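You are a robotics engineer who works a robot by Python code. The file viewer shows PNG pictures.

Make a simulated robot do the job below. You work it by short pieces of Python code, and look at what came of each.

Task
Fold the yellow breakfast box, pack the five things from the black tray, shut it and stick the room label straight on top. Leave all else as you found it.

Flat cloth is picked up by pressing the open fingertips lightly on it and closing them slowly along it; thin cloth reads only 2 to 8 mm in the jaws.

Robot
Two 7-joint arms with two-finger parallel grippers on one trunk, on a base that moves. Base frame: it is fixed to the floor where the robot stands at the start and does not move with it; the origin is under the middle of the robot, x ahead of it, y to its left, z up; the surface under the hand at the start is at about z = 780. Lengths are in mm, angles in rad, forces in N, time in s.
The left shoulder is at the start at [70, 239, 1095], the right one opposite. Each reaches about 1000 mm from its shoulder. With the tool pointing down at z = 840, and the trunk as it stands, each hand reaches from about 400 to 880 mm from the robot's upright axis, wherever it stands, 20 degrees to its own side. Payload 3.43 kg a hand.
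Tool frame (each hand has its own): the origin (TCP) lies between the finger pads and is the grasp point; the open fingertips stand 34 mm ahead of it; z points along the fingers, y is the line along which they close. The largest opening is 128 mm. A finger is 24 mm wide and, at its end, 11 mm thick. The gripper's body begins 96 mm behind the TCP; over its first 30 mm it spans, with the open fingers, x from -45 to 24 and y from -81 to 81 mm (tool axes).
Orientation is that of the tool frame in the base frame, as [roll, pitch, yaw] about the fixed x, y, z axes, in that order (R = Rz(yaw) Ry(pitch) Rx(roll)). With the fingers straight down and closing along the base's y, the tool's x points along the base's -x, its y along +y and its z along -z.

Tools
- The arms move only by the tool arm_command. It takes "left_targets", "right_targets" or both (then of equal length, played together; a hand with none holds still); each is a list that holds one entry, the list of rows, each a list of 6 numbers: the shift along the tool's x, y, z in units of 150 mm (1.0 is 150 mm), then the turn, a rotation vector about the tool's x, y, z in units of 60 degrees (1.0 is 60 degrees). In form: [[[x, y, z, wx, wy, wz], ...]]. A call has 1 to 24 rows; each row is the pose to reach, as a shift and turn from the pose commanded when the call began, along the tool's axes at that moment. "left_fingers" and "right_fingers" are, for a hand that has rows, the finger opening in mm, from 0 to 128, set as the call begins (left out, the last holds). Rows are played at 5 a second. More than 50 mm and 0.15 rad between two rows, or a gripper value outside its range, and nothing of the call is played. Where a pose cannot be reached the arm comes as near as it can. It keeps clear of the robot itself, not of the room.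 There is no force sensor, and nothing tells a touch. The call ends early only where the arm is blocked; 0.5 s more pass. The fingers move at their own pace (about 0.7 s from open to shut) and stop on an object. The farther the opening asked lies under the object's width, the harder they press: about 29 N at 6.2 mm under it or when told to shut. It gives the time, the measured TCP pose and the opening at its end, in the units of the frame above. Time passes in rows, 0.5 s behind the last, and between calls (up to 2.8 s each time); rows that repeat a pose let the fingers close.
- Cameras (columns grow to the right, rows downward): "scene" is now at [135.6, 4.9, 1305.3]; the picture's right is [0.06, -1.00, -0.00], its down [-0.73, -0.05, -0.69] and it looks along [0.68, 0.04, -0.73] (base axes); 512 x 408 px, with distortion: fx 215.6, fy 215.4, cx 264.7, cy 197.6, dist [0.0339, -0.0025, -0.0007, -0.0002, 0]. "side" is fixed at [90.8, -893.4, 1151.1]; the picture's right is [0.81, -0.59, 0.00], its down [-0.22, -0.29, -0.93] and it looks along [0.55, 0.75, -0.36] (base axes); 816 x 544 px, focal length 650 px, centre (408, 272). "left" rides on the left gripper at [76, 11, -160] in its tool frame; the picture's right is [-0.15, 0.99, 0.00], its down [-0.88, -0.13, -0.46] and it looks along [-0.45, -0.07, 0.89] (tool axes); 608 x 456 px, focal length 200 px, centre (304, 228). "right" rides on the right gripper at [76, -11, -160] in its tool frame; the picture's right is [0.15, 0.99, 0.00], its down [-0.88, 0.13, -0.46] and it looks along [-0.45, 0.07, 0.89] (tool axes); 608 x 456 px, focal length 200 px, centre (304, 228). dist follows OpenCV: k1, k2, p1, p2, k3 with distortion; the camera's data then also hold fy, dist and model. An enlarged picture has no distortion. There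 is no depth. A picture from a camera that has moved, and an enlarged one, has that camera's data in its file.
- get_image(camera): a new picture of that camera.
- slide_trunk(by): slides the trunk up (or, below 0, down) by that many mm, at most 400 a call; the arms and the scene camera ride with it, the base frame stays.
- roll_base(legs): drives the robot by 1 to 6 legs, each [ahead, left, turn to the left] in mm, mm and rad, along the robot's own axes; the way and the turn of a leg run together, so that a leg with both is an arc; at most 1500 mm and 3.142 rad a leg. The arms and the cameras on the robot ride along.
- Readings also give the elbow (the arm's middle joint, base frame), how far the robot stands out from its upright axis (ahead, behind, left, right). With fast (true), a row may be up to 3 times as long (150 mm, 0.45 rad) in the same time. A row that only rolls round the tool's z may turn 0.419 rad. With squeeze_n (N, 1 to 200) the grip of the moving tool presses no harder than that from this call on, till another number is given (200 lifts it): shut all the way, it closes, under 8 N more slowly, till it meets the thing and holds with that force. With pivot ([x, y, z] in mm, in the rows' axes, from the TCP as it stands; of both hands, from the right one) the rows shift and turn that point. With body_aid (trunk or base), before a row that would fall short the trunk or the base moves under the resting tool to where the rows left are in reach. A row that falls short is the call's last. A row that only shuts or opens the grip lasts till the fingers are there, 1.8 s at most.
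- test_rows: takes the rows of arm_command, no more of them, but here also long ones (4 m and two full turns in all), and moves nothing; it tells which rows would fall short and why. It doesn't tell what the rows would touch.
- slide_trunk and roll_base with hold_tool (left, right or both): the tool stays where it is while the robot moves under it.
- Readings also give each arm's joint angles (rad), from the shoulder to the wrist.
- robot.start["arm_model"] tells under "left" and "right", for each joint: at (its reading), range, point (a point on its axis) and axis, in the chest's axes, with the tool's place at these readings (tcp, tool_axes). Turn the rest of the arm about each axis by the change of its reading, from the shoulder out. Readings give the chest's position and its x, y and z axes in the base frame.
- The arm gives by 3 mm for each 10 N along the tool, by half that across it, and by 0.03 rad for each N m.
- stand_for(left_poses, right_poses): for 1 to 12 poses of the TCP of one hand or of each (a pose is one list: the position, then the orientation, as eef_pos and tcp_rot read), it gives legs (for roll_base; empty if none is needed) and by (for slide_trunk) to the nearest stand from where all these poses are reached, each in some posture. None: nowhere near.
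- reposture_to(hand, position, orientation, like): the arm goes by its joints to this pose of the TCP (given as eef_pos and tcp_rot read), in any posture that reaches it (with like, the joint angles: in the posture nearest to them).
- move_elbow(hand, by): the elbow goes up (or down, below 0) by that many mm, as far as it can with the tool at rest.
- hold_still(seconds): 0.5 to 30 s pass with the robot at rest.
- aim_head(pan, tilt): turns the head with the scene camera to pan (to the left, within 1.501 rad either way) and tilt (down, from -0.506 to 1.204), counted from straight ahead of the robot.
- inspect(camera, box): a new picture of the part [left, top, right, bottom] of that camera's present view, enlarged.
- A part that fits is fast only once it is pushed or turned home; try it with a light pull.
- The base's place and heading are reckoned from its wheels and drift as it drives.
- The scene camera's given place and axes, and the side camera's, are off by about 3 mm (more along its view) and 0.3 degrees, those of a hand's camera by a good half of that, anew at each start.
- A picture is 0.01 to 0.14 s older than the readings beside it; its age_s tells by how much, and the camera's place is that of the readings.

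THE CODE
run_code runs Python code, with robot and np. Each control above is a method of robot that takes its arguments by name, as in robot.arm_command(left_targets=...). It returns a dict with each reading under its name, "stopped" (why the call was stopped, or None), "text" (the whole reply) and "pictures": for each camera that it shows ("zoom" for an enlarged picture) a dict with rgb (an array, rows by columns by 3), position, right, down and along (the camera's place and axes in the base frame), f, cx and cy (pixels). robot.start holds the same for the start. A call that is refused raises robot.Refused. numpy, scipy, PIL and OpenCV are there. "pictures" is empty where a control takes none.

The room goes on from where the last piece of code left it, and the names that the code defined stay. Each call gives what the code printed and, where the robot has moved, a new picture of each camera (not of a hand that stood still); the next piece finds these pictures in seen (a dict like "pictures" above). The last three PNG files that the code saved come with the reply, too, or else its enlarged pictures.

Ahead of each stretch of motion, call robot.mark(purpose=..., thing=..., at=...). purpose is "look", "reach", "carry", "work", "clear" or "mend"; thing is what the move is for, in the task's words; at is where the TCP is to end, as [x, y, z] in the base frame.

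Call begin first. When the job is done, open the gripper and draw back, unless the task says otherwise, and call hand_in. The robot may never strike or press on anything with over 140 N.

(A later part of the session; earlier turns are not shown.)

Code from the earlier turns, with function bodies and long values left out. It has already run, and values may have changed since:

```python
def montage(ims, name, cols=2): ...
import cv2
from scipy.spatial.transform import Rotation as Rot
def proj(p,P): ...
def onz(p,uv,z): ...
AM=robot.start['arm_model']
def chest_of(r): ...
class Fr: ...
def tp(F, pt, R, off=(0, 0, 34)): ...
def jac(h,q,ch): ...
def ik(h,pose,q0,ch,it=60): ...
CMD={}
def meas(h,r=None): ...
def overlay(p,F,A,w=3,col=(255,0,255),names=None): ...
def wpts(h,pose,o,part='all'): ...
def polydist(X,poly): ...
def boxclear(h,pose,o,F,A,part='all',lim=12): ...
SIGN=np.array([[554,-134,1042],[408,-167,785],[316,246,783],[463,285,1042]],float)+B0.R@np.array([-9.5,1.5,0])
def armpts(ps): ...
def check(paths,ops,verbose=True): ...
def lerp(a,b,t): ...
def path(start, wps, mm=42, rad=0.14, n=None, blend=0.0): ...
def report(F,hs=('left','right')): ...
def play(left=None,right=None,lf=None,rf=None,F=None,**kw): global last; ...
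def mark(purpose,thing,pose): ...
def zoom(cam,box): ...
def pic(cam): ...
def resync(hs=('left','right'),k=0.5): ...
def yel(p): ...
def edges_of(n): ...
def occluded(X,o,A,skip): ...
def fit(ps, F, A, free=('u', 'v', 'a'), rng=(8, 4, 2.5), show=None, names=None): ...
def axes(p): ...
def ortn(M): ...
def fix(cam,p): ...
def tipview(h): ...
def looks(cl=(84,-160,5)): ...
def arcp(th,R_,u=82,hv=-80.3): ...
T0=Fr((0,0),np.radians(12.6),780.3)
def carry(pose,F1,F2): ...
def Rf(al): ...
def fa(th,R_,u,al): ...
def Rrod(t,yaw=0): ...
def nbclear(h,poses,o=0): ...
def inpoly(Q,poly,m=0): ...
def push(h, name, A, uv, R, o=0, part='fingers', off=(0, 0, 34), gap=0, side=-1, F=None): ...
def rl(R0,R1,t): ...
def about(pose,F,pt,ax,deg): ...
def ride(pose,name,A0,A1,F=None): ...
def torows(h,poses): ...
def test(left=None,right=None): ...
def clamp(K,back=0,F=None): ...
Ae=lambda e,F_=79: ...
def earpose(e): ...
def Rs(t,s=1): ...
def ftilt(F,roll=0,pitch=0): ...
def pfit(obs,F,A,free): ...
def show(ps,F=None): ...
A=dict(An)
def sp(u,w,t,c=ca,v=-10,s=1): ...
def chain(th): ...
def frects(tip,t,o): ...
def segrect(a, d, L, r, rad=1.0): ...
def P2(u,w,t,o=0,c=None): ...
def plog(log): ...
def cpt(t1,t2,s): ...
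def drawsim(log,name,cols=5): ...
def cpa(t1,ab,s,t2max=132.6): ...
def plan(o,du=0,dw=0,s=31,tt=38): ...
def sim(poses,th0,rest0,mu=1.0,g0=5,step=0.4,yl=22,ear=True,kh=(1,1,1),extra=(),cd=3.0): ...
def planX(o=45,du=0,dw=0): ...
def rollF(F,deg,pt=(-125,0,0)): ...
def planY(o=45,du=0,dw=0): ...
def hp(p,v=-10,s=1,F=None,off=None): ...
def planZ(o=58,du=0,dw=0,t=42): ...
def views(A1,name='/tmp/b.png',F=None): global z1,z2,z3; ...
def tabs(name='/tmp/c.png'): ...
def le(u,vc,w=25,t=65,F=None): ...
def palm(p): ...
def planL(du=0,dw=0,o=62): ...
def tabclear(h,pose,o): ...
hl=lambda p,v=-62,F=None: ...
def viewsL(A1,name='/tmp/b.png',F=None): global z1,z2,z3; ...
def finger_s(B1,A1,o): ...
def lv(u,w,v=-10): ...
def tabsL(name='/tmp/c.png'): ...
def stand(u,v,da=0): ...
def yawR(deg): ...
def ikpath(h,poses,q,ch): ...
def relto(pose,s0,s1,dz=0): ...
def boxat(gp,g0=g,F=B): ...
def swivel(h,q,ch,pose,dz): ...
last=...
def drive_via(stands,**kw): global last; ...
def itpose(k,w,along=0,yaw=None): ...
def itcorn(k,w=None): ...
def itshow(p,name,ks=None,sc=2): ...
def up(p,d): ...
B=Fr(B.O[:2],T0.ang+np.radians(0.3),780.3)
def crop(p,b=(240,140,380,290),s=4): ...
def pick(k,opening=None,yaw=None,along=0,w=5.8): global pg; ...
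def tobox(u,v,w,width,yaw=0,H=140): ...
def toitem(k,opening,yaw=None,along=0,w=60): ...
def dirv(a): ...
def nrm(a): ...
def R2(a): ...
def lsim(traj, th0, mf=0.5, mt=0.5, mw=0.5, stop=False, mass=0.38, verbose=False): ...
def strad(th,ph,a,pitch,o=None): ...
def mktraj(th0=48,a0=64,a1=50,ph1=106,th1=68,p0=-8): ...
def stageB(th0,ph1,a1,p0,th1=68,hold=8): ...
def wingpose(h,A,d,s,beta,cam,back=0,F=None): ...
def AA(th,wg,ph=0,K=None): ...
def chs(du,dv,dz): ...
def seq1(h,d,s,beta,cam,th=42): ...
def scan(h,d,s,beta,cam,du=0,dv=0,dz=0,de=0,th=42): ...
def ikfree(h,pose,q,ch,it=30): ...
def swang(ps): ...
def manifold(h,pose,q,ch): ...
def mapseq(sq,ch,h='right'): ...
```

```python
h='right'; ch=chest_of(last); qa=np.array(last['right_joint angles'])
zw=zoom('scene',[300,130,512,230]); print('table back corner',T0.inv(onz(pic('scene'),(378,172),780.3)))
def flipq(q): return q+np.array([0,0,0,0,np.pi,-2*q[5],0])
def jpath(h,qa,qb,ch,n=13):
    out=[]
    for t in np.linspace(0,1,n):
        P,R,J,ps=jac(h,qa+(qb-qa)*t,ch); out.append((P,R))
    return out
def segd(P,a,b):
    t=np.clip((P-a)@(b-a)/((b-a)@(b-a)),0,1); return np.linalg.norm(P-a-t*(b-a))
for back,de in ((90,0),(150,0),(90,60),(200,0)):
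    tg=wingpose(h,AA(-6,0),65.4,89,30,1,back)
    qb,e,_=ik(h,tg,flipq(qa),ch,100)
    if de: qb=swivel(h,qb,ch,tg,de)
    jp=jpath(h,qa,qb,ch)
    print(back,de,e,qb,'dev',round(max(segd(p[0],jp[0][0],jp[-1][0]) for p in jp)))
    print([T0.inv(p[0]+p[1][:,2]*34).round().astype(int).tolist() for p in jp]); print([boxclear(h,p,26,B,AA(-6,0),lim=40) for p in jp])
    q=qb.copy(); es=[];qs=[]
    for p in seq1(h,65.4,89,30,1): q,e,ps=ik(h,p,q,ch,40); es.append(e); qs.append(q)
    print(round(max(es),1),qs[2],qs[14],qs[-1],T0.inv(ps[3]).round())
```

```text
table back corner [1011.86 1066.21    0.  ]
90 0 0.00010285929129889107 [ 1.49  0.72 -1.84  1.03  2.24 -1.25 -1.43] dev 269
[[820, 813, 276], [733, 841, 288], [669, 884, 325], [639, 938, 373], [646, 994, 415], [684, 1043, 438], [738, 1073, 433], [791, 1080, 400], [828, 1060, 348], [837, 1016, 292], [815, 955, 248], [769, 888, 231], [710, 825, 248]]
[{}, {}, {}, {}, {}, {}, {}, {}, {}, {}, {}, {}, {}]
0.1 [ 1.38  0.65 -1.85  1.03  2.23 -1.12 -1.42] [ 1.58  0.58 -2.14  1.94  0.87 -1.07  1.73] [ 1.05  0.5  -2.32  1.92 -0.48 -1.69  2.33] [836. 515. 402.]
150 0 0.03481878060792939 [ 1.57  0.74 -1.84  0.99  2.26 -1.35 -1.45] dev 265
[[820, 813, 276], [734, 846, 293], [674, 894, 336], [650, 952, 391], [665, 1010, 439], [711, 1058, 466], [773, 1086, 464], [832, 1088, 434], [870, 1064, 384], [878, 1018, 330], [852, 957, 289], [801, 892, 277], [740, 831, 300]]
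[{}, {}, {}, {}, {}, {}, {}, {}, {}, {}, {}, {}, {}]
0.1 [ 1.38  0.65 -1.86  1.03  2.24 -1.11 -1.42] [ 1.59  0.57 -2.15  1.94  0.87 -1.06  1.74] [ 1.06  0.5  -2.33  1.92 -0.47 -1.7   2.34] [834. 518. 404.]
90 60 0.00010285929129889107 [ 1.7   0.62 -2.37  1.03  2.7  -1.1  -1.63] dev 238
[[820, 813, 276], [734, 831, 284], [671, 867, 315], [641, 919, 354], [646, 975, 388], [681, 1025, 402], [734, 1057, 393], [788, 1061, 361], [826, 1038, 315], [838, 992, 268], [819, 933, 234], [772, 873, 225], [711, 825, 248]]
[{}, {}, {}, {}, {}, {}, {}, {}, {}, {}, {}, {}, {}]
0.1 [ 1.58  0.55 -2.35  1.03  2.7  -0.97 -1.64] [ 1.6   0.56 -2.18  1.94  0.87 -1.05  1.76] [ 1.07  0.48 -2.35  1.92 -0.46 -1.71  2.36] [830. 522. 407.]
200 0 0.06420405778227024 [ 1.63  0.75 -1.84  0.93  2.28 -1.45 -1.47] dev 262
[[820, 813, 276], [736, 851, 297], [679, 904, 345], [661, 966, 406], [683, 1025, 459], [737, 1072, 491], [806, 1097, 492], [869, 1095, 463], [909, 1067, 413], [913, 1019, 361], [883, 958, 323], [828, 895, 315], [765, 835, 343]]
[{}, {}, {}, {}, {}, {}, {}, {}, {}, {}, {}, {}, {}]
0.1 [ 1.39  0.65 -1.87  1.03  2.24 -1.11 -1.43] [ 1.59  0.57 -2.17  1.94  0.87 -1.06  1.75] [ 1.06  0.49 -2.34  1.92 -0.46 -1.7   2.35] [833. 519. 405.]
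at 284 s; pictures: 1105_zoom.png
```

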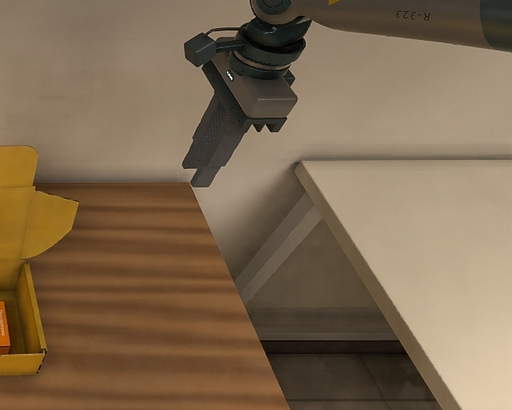

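```python
for th in (34,37):
  for dz in (0,-70):
    for de in (0,50,90): scan('left',64.8,72,20,1,0,0,dz,de,th)
scan('right',55,100,-3,-1,0,0,0,0,37)
z1=zoom('left',[0,40,420,355]); z2=zoom('side',[440,45,790,335])
montage([overlay(z1,B,A,names=['F','sL','sR','iL','iR']),overlay(z2,B,A,names=['F','lid','tuck','wL','wR','oR'])],'/tmp/fitb.png')
```

```text
left 20 (0, 0, 0) 0 err 0.0 sign 17 21 [ 1.31  0.45 -1.69  1.17  1.8  -1.12 -0.92] [ 1.37  0.31 -1.82  1.67  1.09 -1.29  1.59] [ 1.13  0.24 -2.13  1.89  0.06 -1.62  2.2 ] [ 97. 574. 421.]
left 20 (0, 0, 0) 50 err 0.1 sign 68 21 [ 1.46  0.41 -2.    1.17  2.07 -0.95 -0.99] [ 1.75  0.08 -2.42  1.67  1.37 -0.77  1.8 ] [ 1.41 -0.02 -2.53  1.89  0.31 -1.53  2.66] [200. 616. 520.]
left 20 (0, 0, 0) 90 err 0.1 sign 68 21 [ 1.57  0.35 -2.26  1.17  2.33 -0.83 -1.1 ] [ 1.77  0.06 -2.44  1.67  1.39 -0.74  1.81] [ 1.41 -0.02 -2.53  1.89  0.31 -1.53  2.66] [200. 616. 520.]
left 20 (0, 0, -70) 0 err 0.0 sign 22 21 [ 1.41  0.49 -1.67  1.27  1.82 -1.19 -0.84] [ 1.51  0.33 -1.82  1.75  1.21 -1.33  1.61] [ 1.3   0.23 -2.15  2.04  0.2  -1.69  2.25] [102. 601. 414.]
left 20 (0, 0, -70) 50 err 0.0 sign 72 21 [ 1.56  0.46 -1.96  1.27  2.05 -1.03 -0.91] [ 1.85  0.14 -2.32  1.75  1.46 -0.86  1.73] [ 1.59 -0.05 -2.53  2.04  0.42 -1.53  2.73] [214. 625. 525.]
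left 20 (0, 0, -70) 90 err 0.1 sign 72 21 [ 1.67  0.4  -2.19  1.27  2.27 -0.91 -1.01] [ 1.95  0.03 -2.49  1.75  1.56 -0.68  1.75] [ 1.59 -0.05 -2.53  2.04  0.42 -1.54  2.73] [214. 625. 525.]
left 20 (0, 0, 0) 0 err 0.1 sign 5 21 [ 1.31  0.45 -1.69  1.17  1.8  -1.12 -0.92] [ 1.37  0.31 -1.82  1.67  1.09 -1.29  1.59] [ 1.11  0.23 -2.15  1.86 -0.01 -1.64  2.23] [102. 570. 411.]
left 20 (0, 0, 0) 50 err 0.1 sign 55 21 [ 1.46  0.41 -2.    1.17  2.07 -0.95 -0.99] [ 1.75  0.08 -2.42  1.67  1.37 -0.77  1.8 ] [ 1.35 -0.01 -2.52  1.86  0.25 -1.59  2.65] [195. 610. 498.]
left 20 (0, 0, 0) 90 err 0.1 sign 56 21 [ 1.57  0.35 -2.26  1.17  2.33 -0.83 -1.1 ] [ 1.77  0.06 -2.44  1.67  1.39 -0.74  1.81] [ 1.36 -0.02 -2.53  1.86  0.26 -1.59  2.66] [199. 611. 501.]
left 20 (0, 0, -70) 0 err 0.1 sign 10 21 [ 1.41  0.49 -1.67  1.27  1.82 -1.19 -0.84] [ 1.51  0.33 -1.82  1.75  1.21 -1.33  1.61] [ 1.27  0.22 -2.18  2.03  0.14 -1.73  2.28] [108. 599. 404.]
left 20 (0, 0, -70) 50 err 0.1 sign 60 21 [ 1.56  0.46 -1.96  1.27  2.05 -1.03 -0.91] [ 1.85  0.14 -2.32  1.75  1.46 -0.86  1.73] [ 1.53 -0.03 -2.52  2.03  0.36 -1.62  2.7 ] [207. 624. 500.]
left 20 (0, 0, -70) 90 err 0.1 sign 62 21 [ 1.67  0.4  -2.19  1.27  2.27 -0.91 -1.01] [ 1.95  0.03 -2.49  1.75  1.56 -0.68  1.75] [ 1.53 -0.05 -2.53  2.03  0.37 -1.61  2.72] [212. 623. 503.]
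right -3 (0, 0, 0) 0 err 0.0 sign 318 21 [ 1.57  0.44 -2.09  1.18 -1.34  1.21 -0.9 ] [ 1.66  0.4  -2.21  1.38 -1.21  1.1   0.89] [ 1.54  0.53 -2.4   2.09 -2.77  1.1   2.22] [848. 572. 580.]
at 284 s; pictures: fitb.png
```

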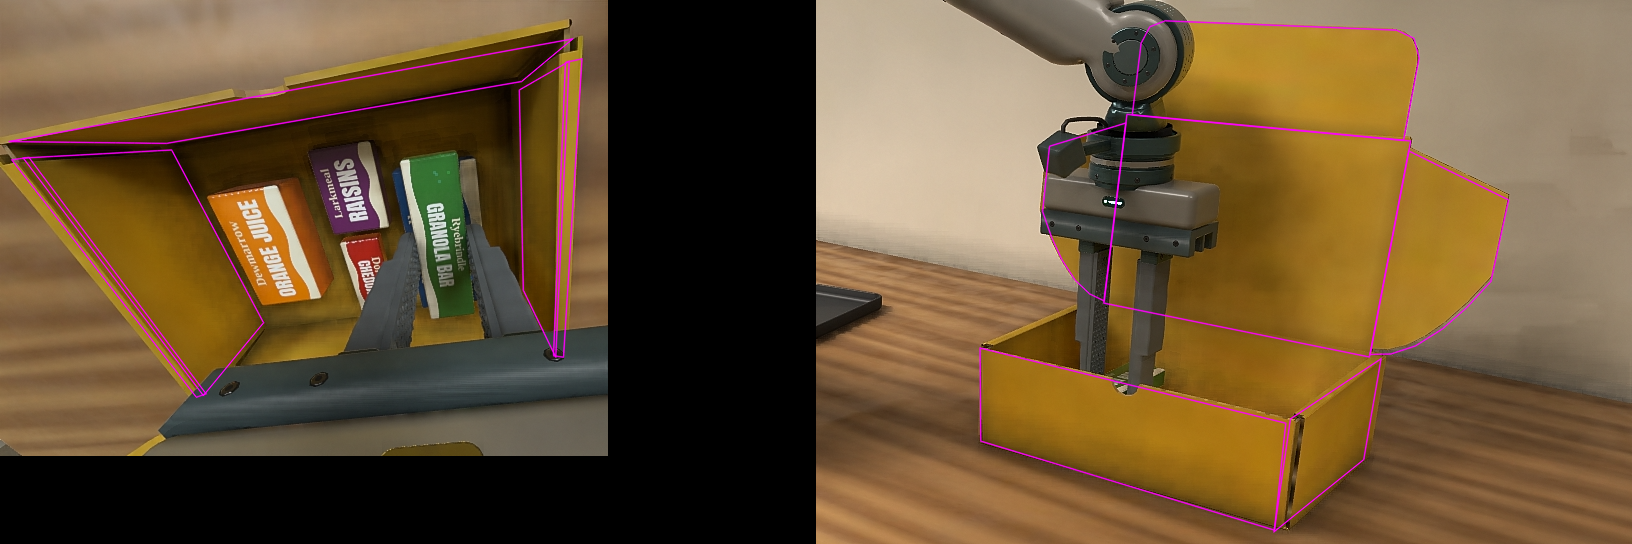

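```python
GL=(64.8,72,20,1); GR=(55,100,-3,-1)
A0=AA(-6,0)
hl=wingpose('left',A0,*GL,back=85); hr=wingpose('right',A0,*GR,back=60)
l0=CMD['left']
w1=tp(B,(-62,10,135),yawR(0)); w2=(tp(B,(-165,10,235),yawR(0))[0],lerp(w1,hl,0.55)[1]); w3=(hl[0]+B.R@np.array([-15,-25,25]),lerp(w1,hl,0.9)[1])
pl=[l0]+path(l0,[(up(l0,22),16),(w1,35),w2,w3,hl],mm=42,rad=0.145,blend=0.8)
pr=path(CMD['right'],[hr],n=len(pl))
check({'left':pl,'right':pr},{'left':44})
print([(i,b) for i,b in enumerate(boxclear('left',p,44,B,A0,lim=20) for p in pl) if b]); print([(i,b) for i,b in enumerate(boxclear('right',p,26,B,A0,lim=25) for p in pr) if b])
print([ B.inv(p[0]+34*p[1][:,2]).round().astype(int).tolist() for p in pl])
```

```text
check 16 rows {'hh': 194.0, 'arm': 201.5, 'sign': 149.3, 'ik': 0.0} {'left': array([ 1.42,  0.53, -1.66,  1.24,  1.85, -1.22, -0.9 ]), 'right': array([ 1.65,  0.45, -2.07,  1.21, -1.3 ,  1.29, -0.9 ])}
[]
[(15, {'wR': 21.9})]
[[-59, 12, 27], [-59, 12, 45], [-60, 11, 71], [-61, 11, 104], [-67, 10, 133], [-79, 11, 153], [-95, 11, 170], [-111, 11, 186], [-126, 11, 203], [-142, 11, 219], [-158, 15, 233], [-175, 28, 241], [-192, 46, 247], [-209, 64, 253], [-216, 83, 250], [-209, 104, 233]]
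at 284 s; pictures: none, as the robot has not moved
```

```python
mark('reach','yellow breakfast box (lid wings)',wingpose('left',A0,*GL))
if play(pl,pr,lf=44,F=B):
    last=robot.move_elbow(hand='left',by=50); print(last['stopped']); report(B)
z1=zoom('left',[160,20,460,245]); z3=zoom('right',[160,20,460,245]); z2=zoom('side',[440,45,790,335]); z4=zoom('scene',[220,148,346,258])
nm=['F','lid','tuck','wL','wR','sL','sR']
montage([overlay(z1,B,A0,names=nm),overlay(z3,B,A0,names=nm)],'/tmp/fa.png'); montage([overlay(z2,B,A0,names=nm),overlay(z4,B,A0,names=nm)],'/tmp/fb.png')
```

```text
t 287.6 ["left joints allow a turn about the tool's z of: [2.094, -4.189]", "right joints allow a turn about the tool's z of: [4.014, -2.094]"]
left tip [-209.   103.8  233.9] meas-cmd [-0.2  0.3  0.5] rot [ 0.1 -0.2 -0. ] open 43.6 q [1.428, 0.536, -1.658, 1.271, 1.841, -1.222, -0.885] elbow [-509. -138.  553.]
right tip [166.4 105.9 240.6] meas-cmd [-0.6  1.5 -0.7] rot [ 0.1 -0.2 -0. ] open 25.8 q [1.66, 0.463, -2.054, 1.232, -1.312, 1.295, -0.892] elbow [ 329. -135.  632.]
None
left tip [-208.3  103.8  233.7] meas-cmd [0.4 0.2 0.3] rot [ 0.1 -0.3 -0. ] open 43.6 q [1.571, 0.503, -1.95, 1.267, 2.058, -1.059, -0.955] elbow [-495. -129.  602.]
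right tip [166.4 105.7 240.1] meas-cmd [-0.5  1.3 -1.2] rot [ 0.1 -0.1  0. ] open 25.8 q [1.662, 0.457, -2.073, 1.229, -1.3, 1.278, -0.897] elbow [ 328. -134.  635.]
at 289 s; pictures: scene, right, left, side, fa.png, fb.png
```

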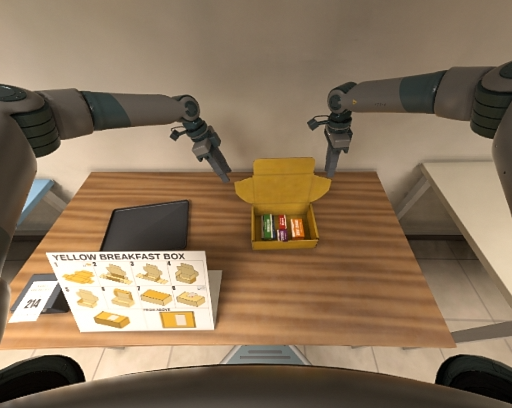

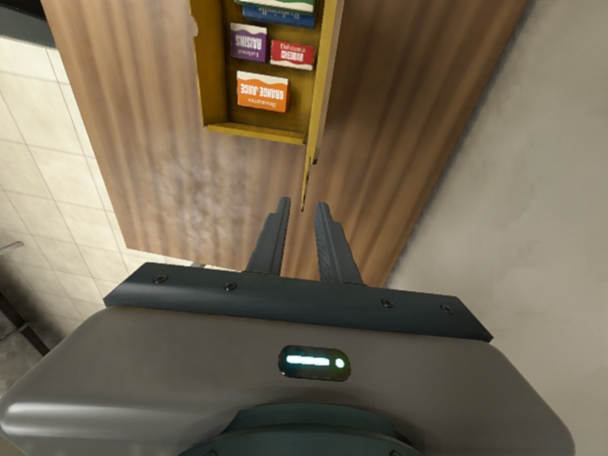

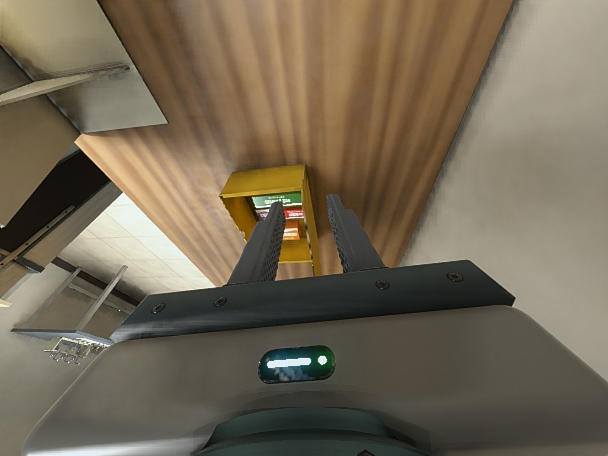

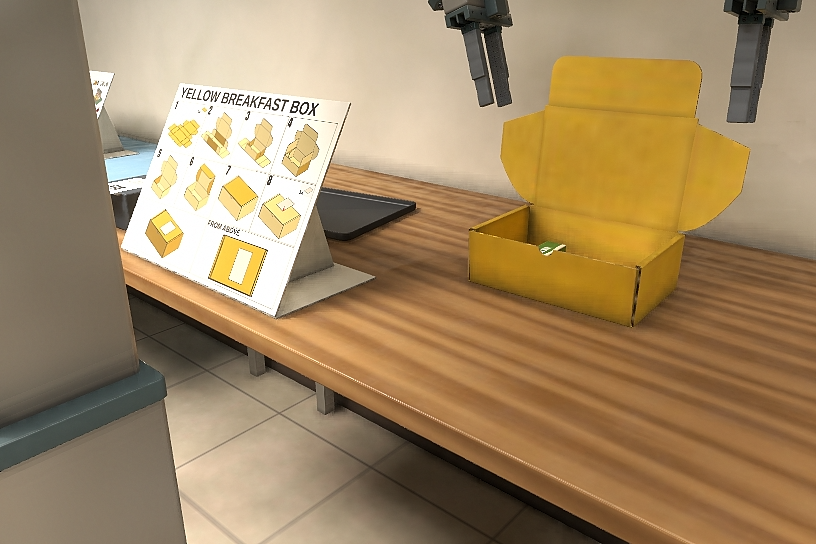

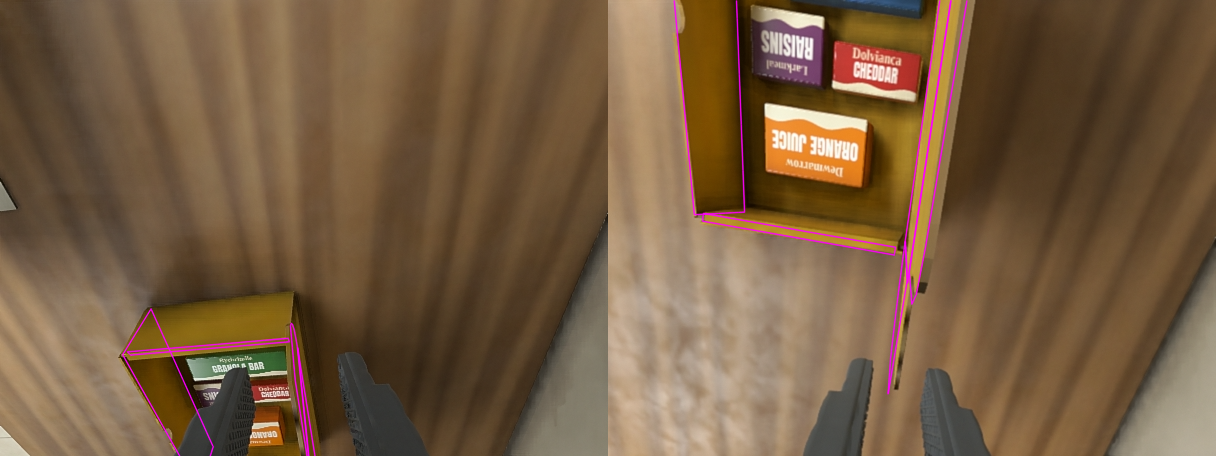

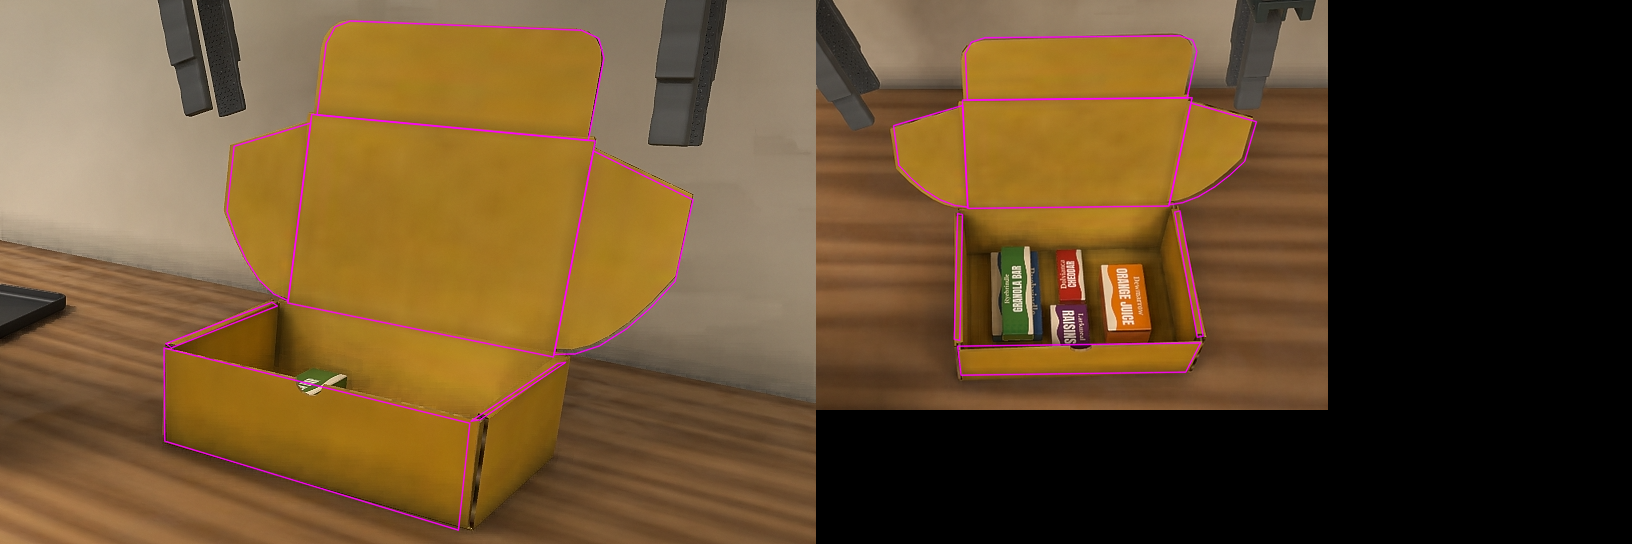

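```python
B=B.shift(-1,0,0); A0=AA(-6.3,0)
gl=wingpose('left',A0,*GL); gr=wingpose('right',A0,*GR)
pl=path(CMD['left'],[gl],mm=16); pr=path(CMD['right'],[gr],n=len(pl))
if play(pl,pr,F=B):
    play([gl],[gr],lf=0,rf=0,F=B)
z2=zoom('side',[440,45,790,335]); z4=zoom('scene',[220,148,346,258])
montage([overlay(z2,B,A0,names=nm),overlay(z4,B,A0,names=nm)],'/tmp/fb.png')
```

```text
t 290.6 ["left joints allow a turn about the tool's z of: [2.094, -4.189]", "right joints allow a turn about the tool's z of: [4.014, -2.094]"]
left tip [-182.1   94.3  155.4] meas-cmd [-2.4 -1.3  1.5] rot [ 0.2 -0.2 -0.2] open 43.6 q [1.456, 0.435, -1.967, 1.201, 2.021, -0.969, -0.963] elbow [-469. -122.  555.]
right tip [171.9  98.6 181.9] meas-cmd [ 1.9 -0.2  0.3] rot [ 0.3 -0.1  0. ] open 25.8 q [1.578, 0.45, -2.086, 1.208, -1.342, 1.211, -0.894] elbow [ 324. -131.  603.]
t 292.0 ["left joints allow a turn about the tool's z of: [2.094, -4.189]", "right joints allow a turn about the tool's z of: [4.014, -2.094]"]
left tip [-181.9   94.6  155.7] meas-cmd [-2.1 -1.   1.9] rot [ 0.1 -0.  -0.2] open 1.9 q [1.456, 0.433, -1.965, 1.197, 2.021, -0.972, -0.967] elbow [-467. -123.  554.]
right tip [172.5  99.  181.4] meas-cmd [ 2.4  0.2 -0.2] rot [ 0.2 -0.1 -0.1] open 2.0 q [1.578, 0.45, -2.084, 1.206, -1.342, 1.21, -0.894] elbow [ 323. -132.  603.]
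at 292 s; pictures: scene, right, left, side, fb.png
```

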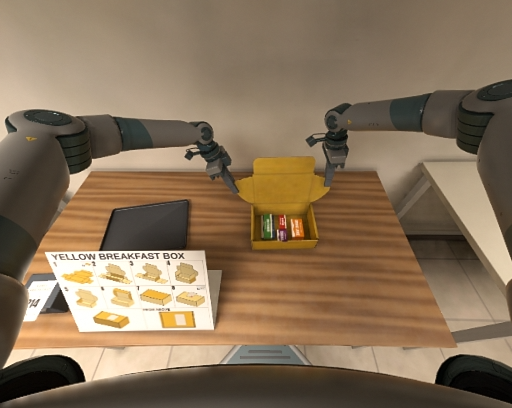

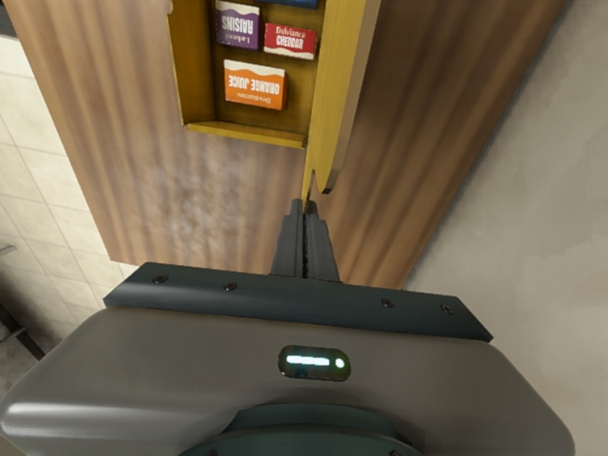

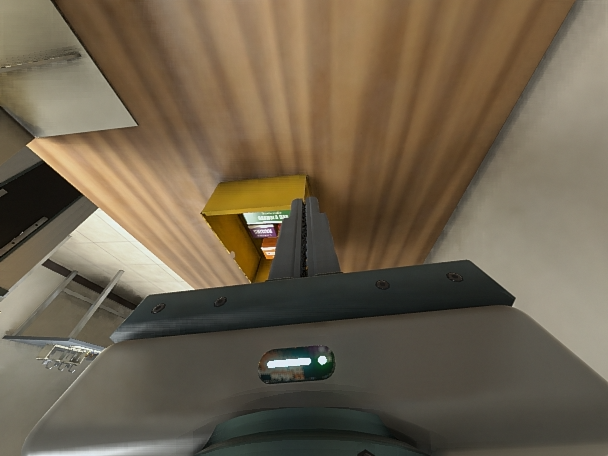

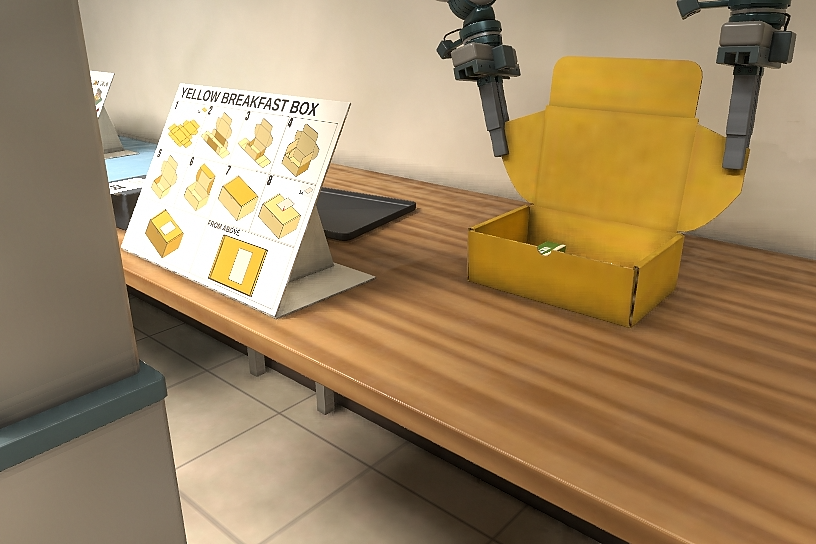

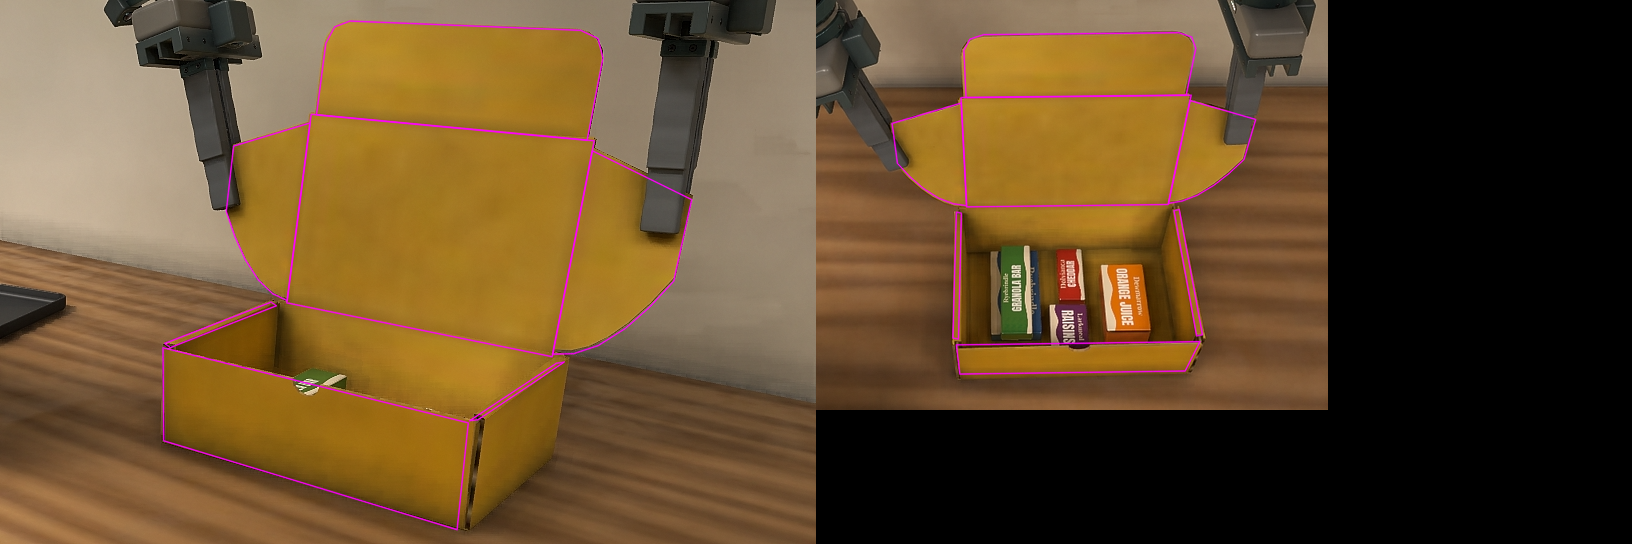

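```python
def fingers(im,p,h,col=(0,255,255),pose=None,o=None):
    P,R=pose or meas(h); o=last[h+'_opening'] if o is None else o
    for sg in (1,-1):
        for y in (sg*o/2,sg*(o/2+11)):
            Q=np.array([[-12,y,-6],[-12,y,34],[12,y,34],[12,y,-6]])@R.T+P
            cv2.polylines(im,[((proj(p,Q)-0.5)*16).astype(np.int32)],False,col,1,cv2.LINE_AA,4)
    return im
za=zoom('side',[455,90,591,181]); zb_=zoom('side',[650,105,786,196])
montage([fingers(overlay(za,B,A0,names=nm),za,'left'),fingers(overlay(zb_,B,A0,names=nm),zb_,'right')],'/tmp/fa.png')
za=zoom('scene',[205,155,290,223]); zb_=zoom('scene',[280,155,365,223])
montage([fingers(overlay(za,B,A0,names=nm),za,'left'),fingers(overlay(zb_,B,A0,names=nm),zb_,'right')],'/tmp/fb.png')
```

```text
at 292 s; pictures: fa.png, fb.png
```

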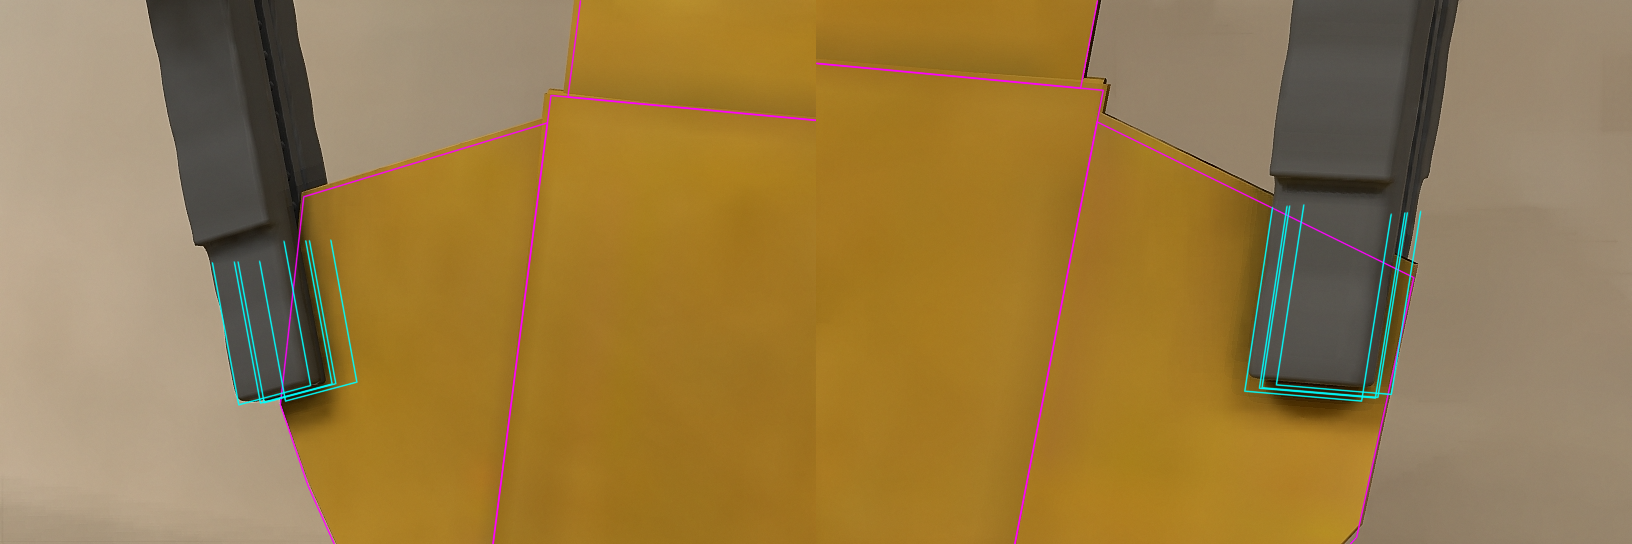

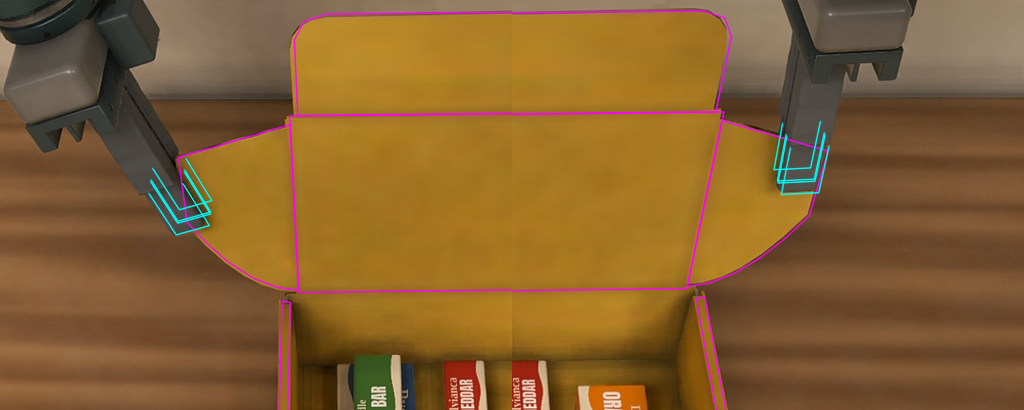

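```python
gm={h:meas(h) for h in ('left','right')}; gc={h:CMD[h] for h in gm}
gm={h:(gm[h][0],gc[h][1]) for h in gm}
WN={'left':'wL','right':'wR'}
def wp(h,th,wg,k=1,K=None): return ride(lerp(gc[h],gm[h],k),WN[h],A0,AA(th,wg,K=K),B)
ts=np.linspace(0,1,16)[1:]; ease=lambda t: 0.5*t+0.5*(3*t*t-2*t**3)
pl=[wp('left',-6.3-1.5*t,94*ease(t),min(1,2*t)) for t in ts]; pr=[wp('right',-6.3-1.5*t,94*ease(t),min(1,2*t)) for t in ts]
check({'left':pl,'right':pr},{})
print([boxclear(h,p[i],2,B,AA(-6.3-1.5*ts[i],94*ease(ts[i])),lim=15) for h,p in (('left',pl),('right',pr)) for i in (5,10,14)])
mark('work','yellow breakfast box (fold the lid wings)',pl[-1])
play(pl,pr,F=B)
A1=AA(-7.8,94)
z2=zoom('side',[440,45,790,335]); z4=zoom('scene',[220,148,346,258])
montage([overlay(z2,B,A1,names=nm),overlay(z4,B,A1,names=nm)],'/tmp/fb.png')
```

```text
check 15 rows {'hh': 54.0, 'arm': 110.2, 'sign': 129.1, 'ik': 0.1} {'left': array([ 1.72,  0.13, -2.33,  1.65,  1.4 , -0.84,  1.7 ]), 'right': array([ 1.65,  0.39, -2.2 ,  1.34, -1.17,  1.14,  0.83])}
[{'wL': -1.4}, {'wL': -1.3}, {'wL': -1.3}, {'wR': -0.7}, {'wR': -0.8}, {'wR': -0.8}]
t 295.4 ["left joints allow a turn about the tool's z of: [4.712, -2.443]", "right joints allow a turn about the tool's z of: [2.269, -3.84]"]
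left tip [-109.5   31.3  164.3] meas-cmd [-0.4 -0.4 -0.2] rot [ 0.1 -0.1  0.1] open 1.9 q [1.564, 0.25, -2.075, 1.674, 1.257, -1.079, 1.648] elbow [-391.  -98.  596.]
right tip [111.9  45.2 189.4] meas-cmd [0.7 0.8 0.5] rot [0.  0.1 0.2] open 2.0 q [1.66, 0.403, -2.203, 1.361, -1.183, 1.134, 0.841] elbow [ 309. -127.  632.]
at 295 s; pictures: scene, right, left, side, fb.png
```

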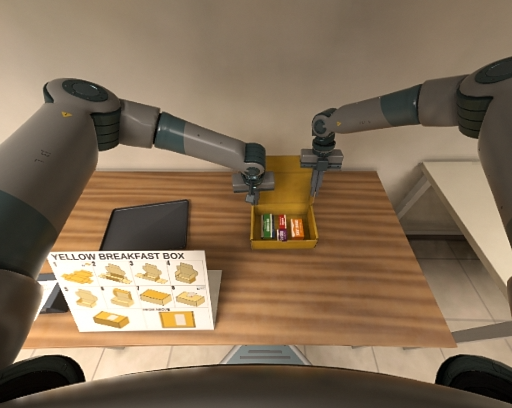

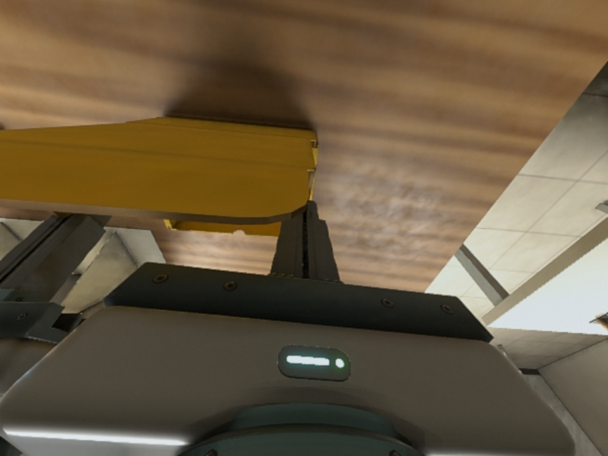

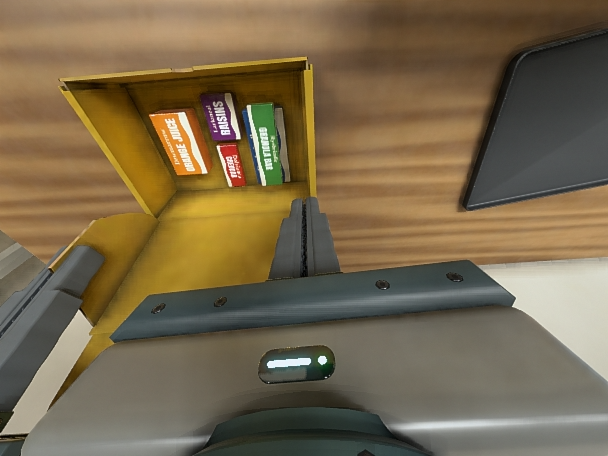

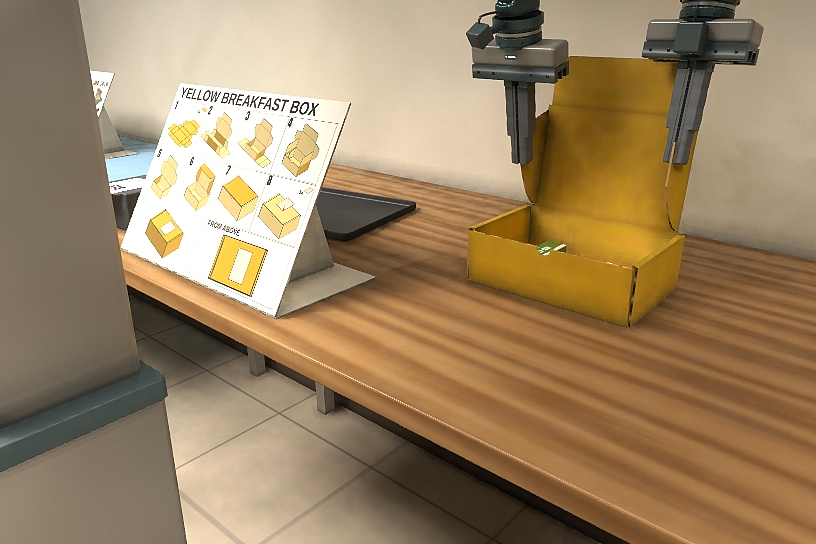

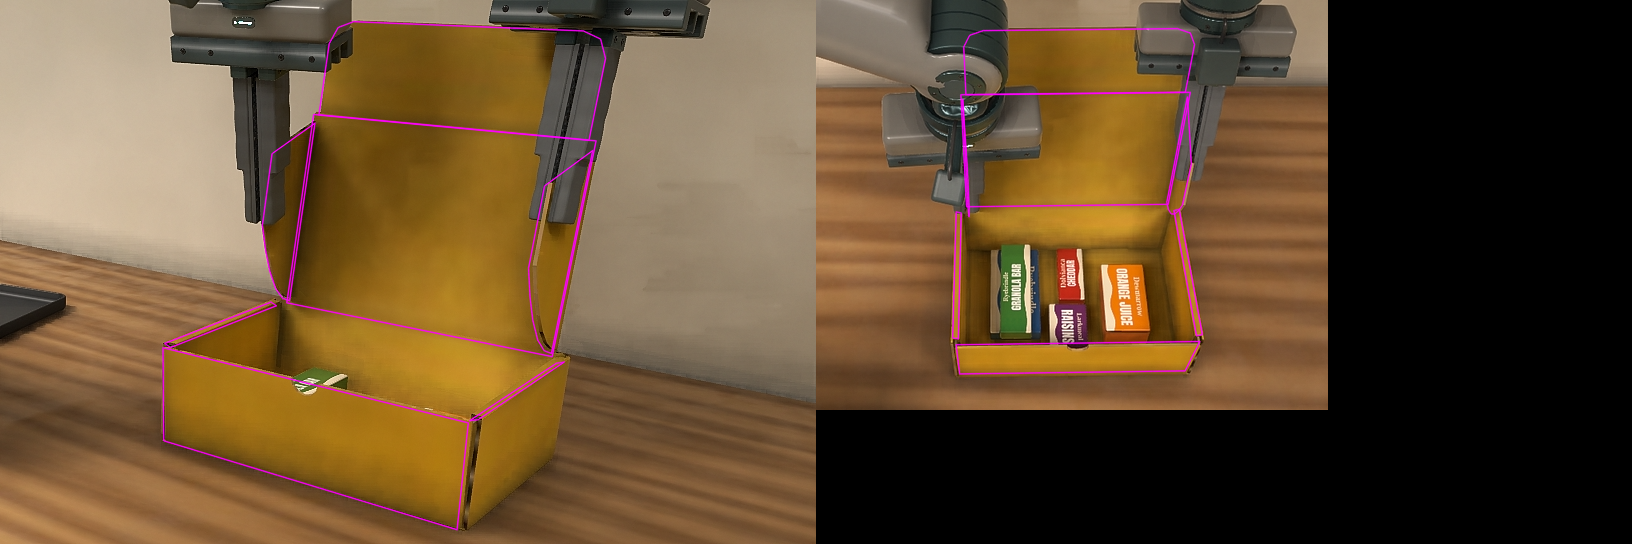

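```python
za=zoom('left',[110,150,230,240]); zb_=zoom('side',[620,170,756,261]); zc=zoom('side',[470,150,606,241]); ze=zoom('right',[250,105,370,195])
montage([za['rgb'],ze['rgb']],'/tmp/fa.png'); montage([zc['rgb'],zb_['rgb']],'/tmp/fb.png')
def predict(h,ps_,de=0,show=True):
    ch=chest_of(last); q=np.array(last[h+'_joint angles']); q,_,_=ik(h,CMD[h],q,ch)
    if de: q=swivel(h,q,ch,CMD[h],de)
    out=[]
    for p in ps_:
        q,e,ps=ik(h,p,q,ch,40); out.append((round(e),round(polydist(armpts(ps),SIGN).min()-52),round(T0.inv(ps[3])[2])))
    print(h,de,out,q)
def armsign(h='left'):
    ps=jac(h,np.array(last[h+'_joint angles']),chest_of(last))[3]; return round(polydist(armpts(ps),SIGN).min()-52)
for de in (0,25,50): predict('left',[wp('left',t,94) for t in (0,10,20,28,33,37)],de)
```

```text
left 0 [(0, 190, 590), (0, 144, 570), (0, 101, 536), (0, 69, 504), (0, 49, 483), (0, 36, 466)] [ 1.28  0.09 -2.39  1.87  0.15 -1.63  2.47]
left 25 [(0, 193, 619), (0, 147, 599), (0, 106, 563), (0, 77, 528), (0, 60, 505), (0, 47, 487)] [ 1.33  0.03 -2.48  1.87  0.21 -1.61  2.58]
left 50 [(0, 193, 647), (0, 147, 626), (0, 110, 587), (0, 84, 551), (0, 69, 526), (0, 54, 500)] [ 1.36 -0.02 -2.54  1.87  0.25 -1.59  2.65]
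at 295 s; pictures: fa.png, fb.png
```

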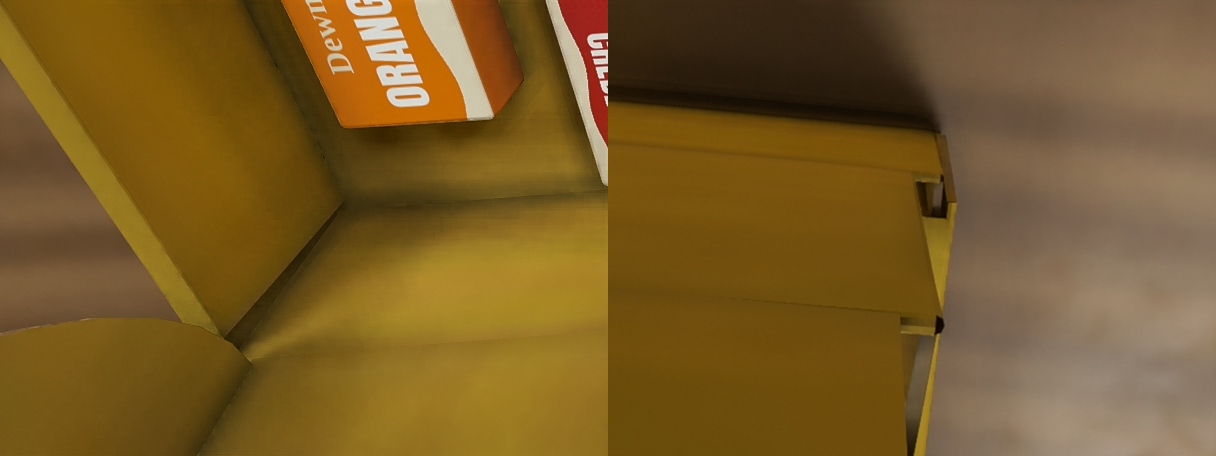

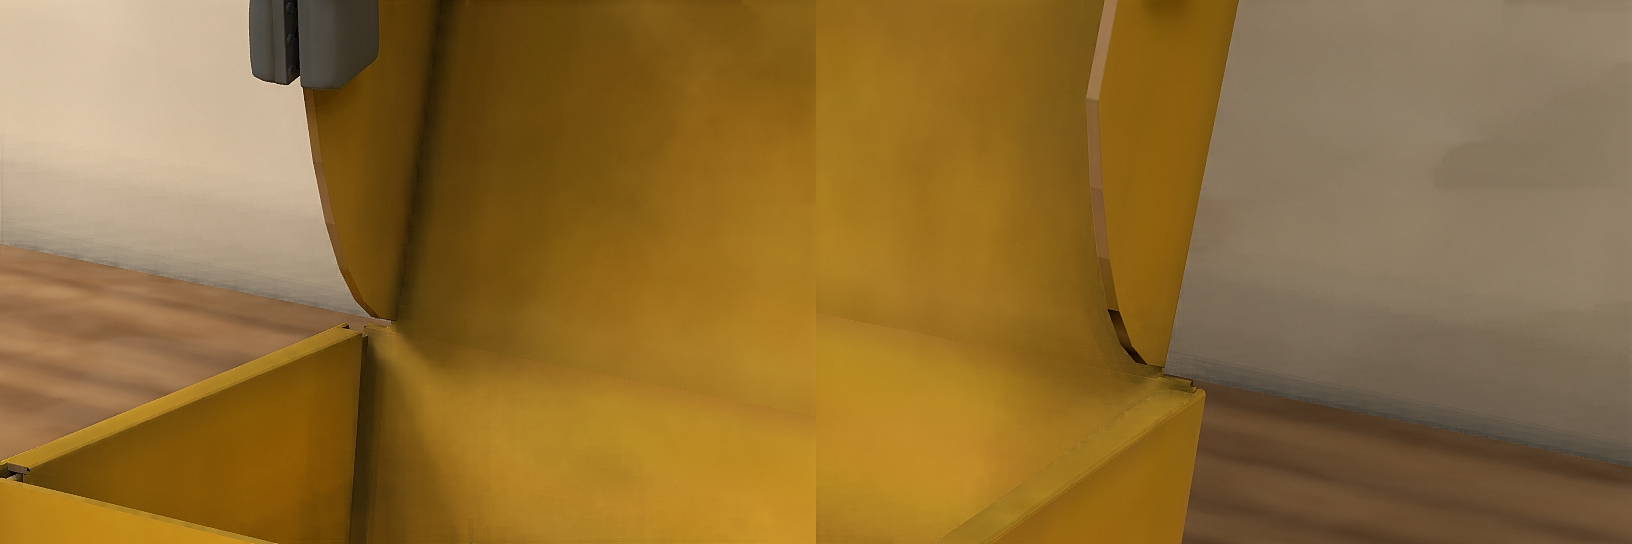

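```python
ths=np.linspace(-7.8,24,8)[1:]
pl=[wp('left',t,94) for t in ths]; pr=[wp('right',t,94) for t in ths]
mark('work','yellow breakfast box (lid)',pl[-1])
play(pl,pr,F=B); print('sign',armsign())
A1=AA(24,94)
z2=zoom('side',[440,45,790,335]); z4=zoom('scene',[220,148,346,258])
montage([overlay(z2,B,A1,names=nm),overlay(z4,B,A1,names=nm)],'/tmp/fb.png')
for de in (0,30,60): predict('left',[wp('left',t,94) for t in (28,33,37)],de)
```

```text
t 297.5 ["left joints allow a turn about the tool's z of: [5.585, -2.443]", "right joints allow a turn about the tool's z of: [2.443, -5.061]"]
left tip [-109.7   -4.7  121.5] meas-cmd [-0.6 -1.3 -1. ] rot [-0.1 -0.1  0. ] open 2.2 q [1.344, 0.206, -2.215, 1.946, 0.361, -1.466, 2.274] elbow [-375. -112.  502.]
right tip [111.3  -4.3 151.4] meas-cmd [0.1 0.9 1.2] rot [ 0.1  0.1 -0. ] open 2.0 q [1.553, 0.613, -2.185, 2.004, -2.316, 1.021, 1.768] elbow [ 390. -169.  590.]
sign 77
left 0 [(0, 61, 485), (0, 41, 465), (0, 26, 449)] [ 1.22  0.14 -2.32  1.87  0.1  -1.64  2.39]
left 30 [(0, 73, 515), (0, 54, 494), (0, 42, 476)] [ 1.3   0.06 -2.43  1.87  0.18 -1.62  2.52]
left 60 [(0, 82, 544), (0, 67, 520), (0, 51, 495)] [ 1.35  0.   -2.51  1.87  0.23 -1.6   2.62]
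at 297 s; pictures: scene, right, left, side, fb.png
```

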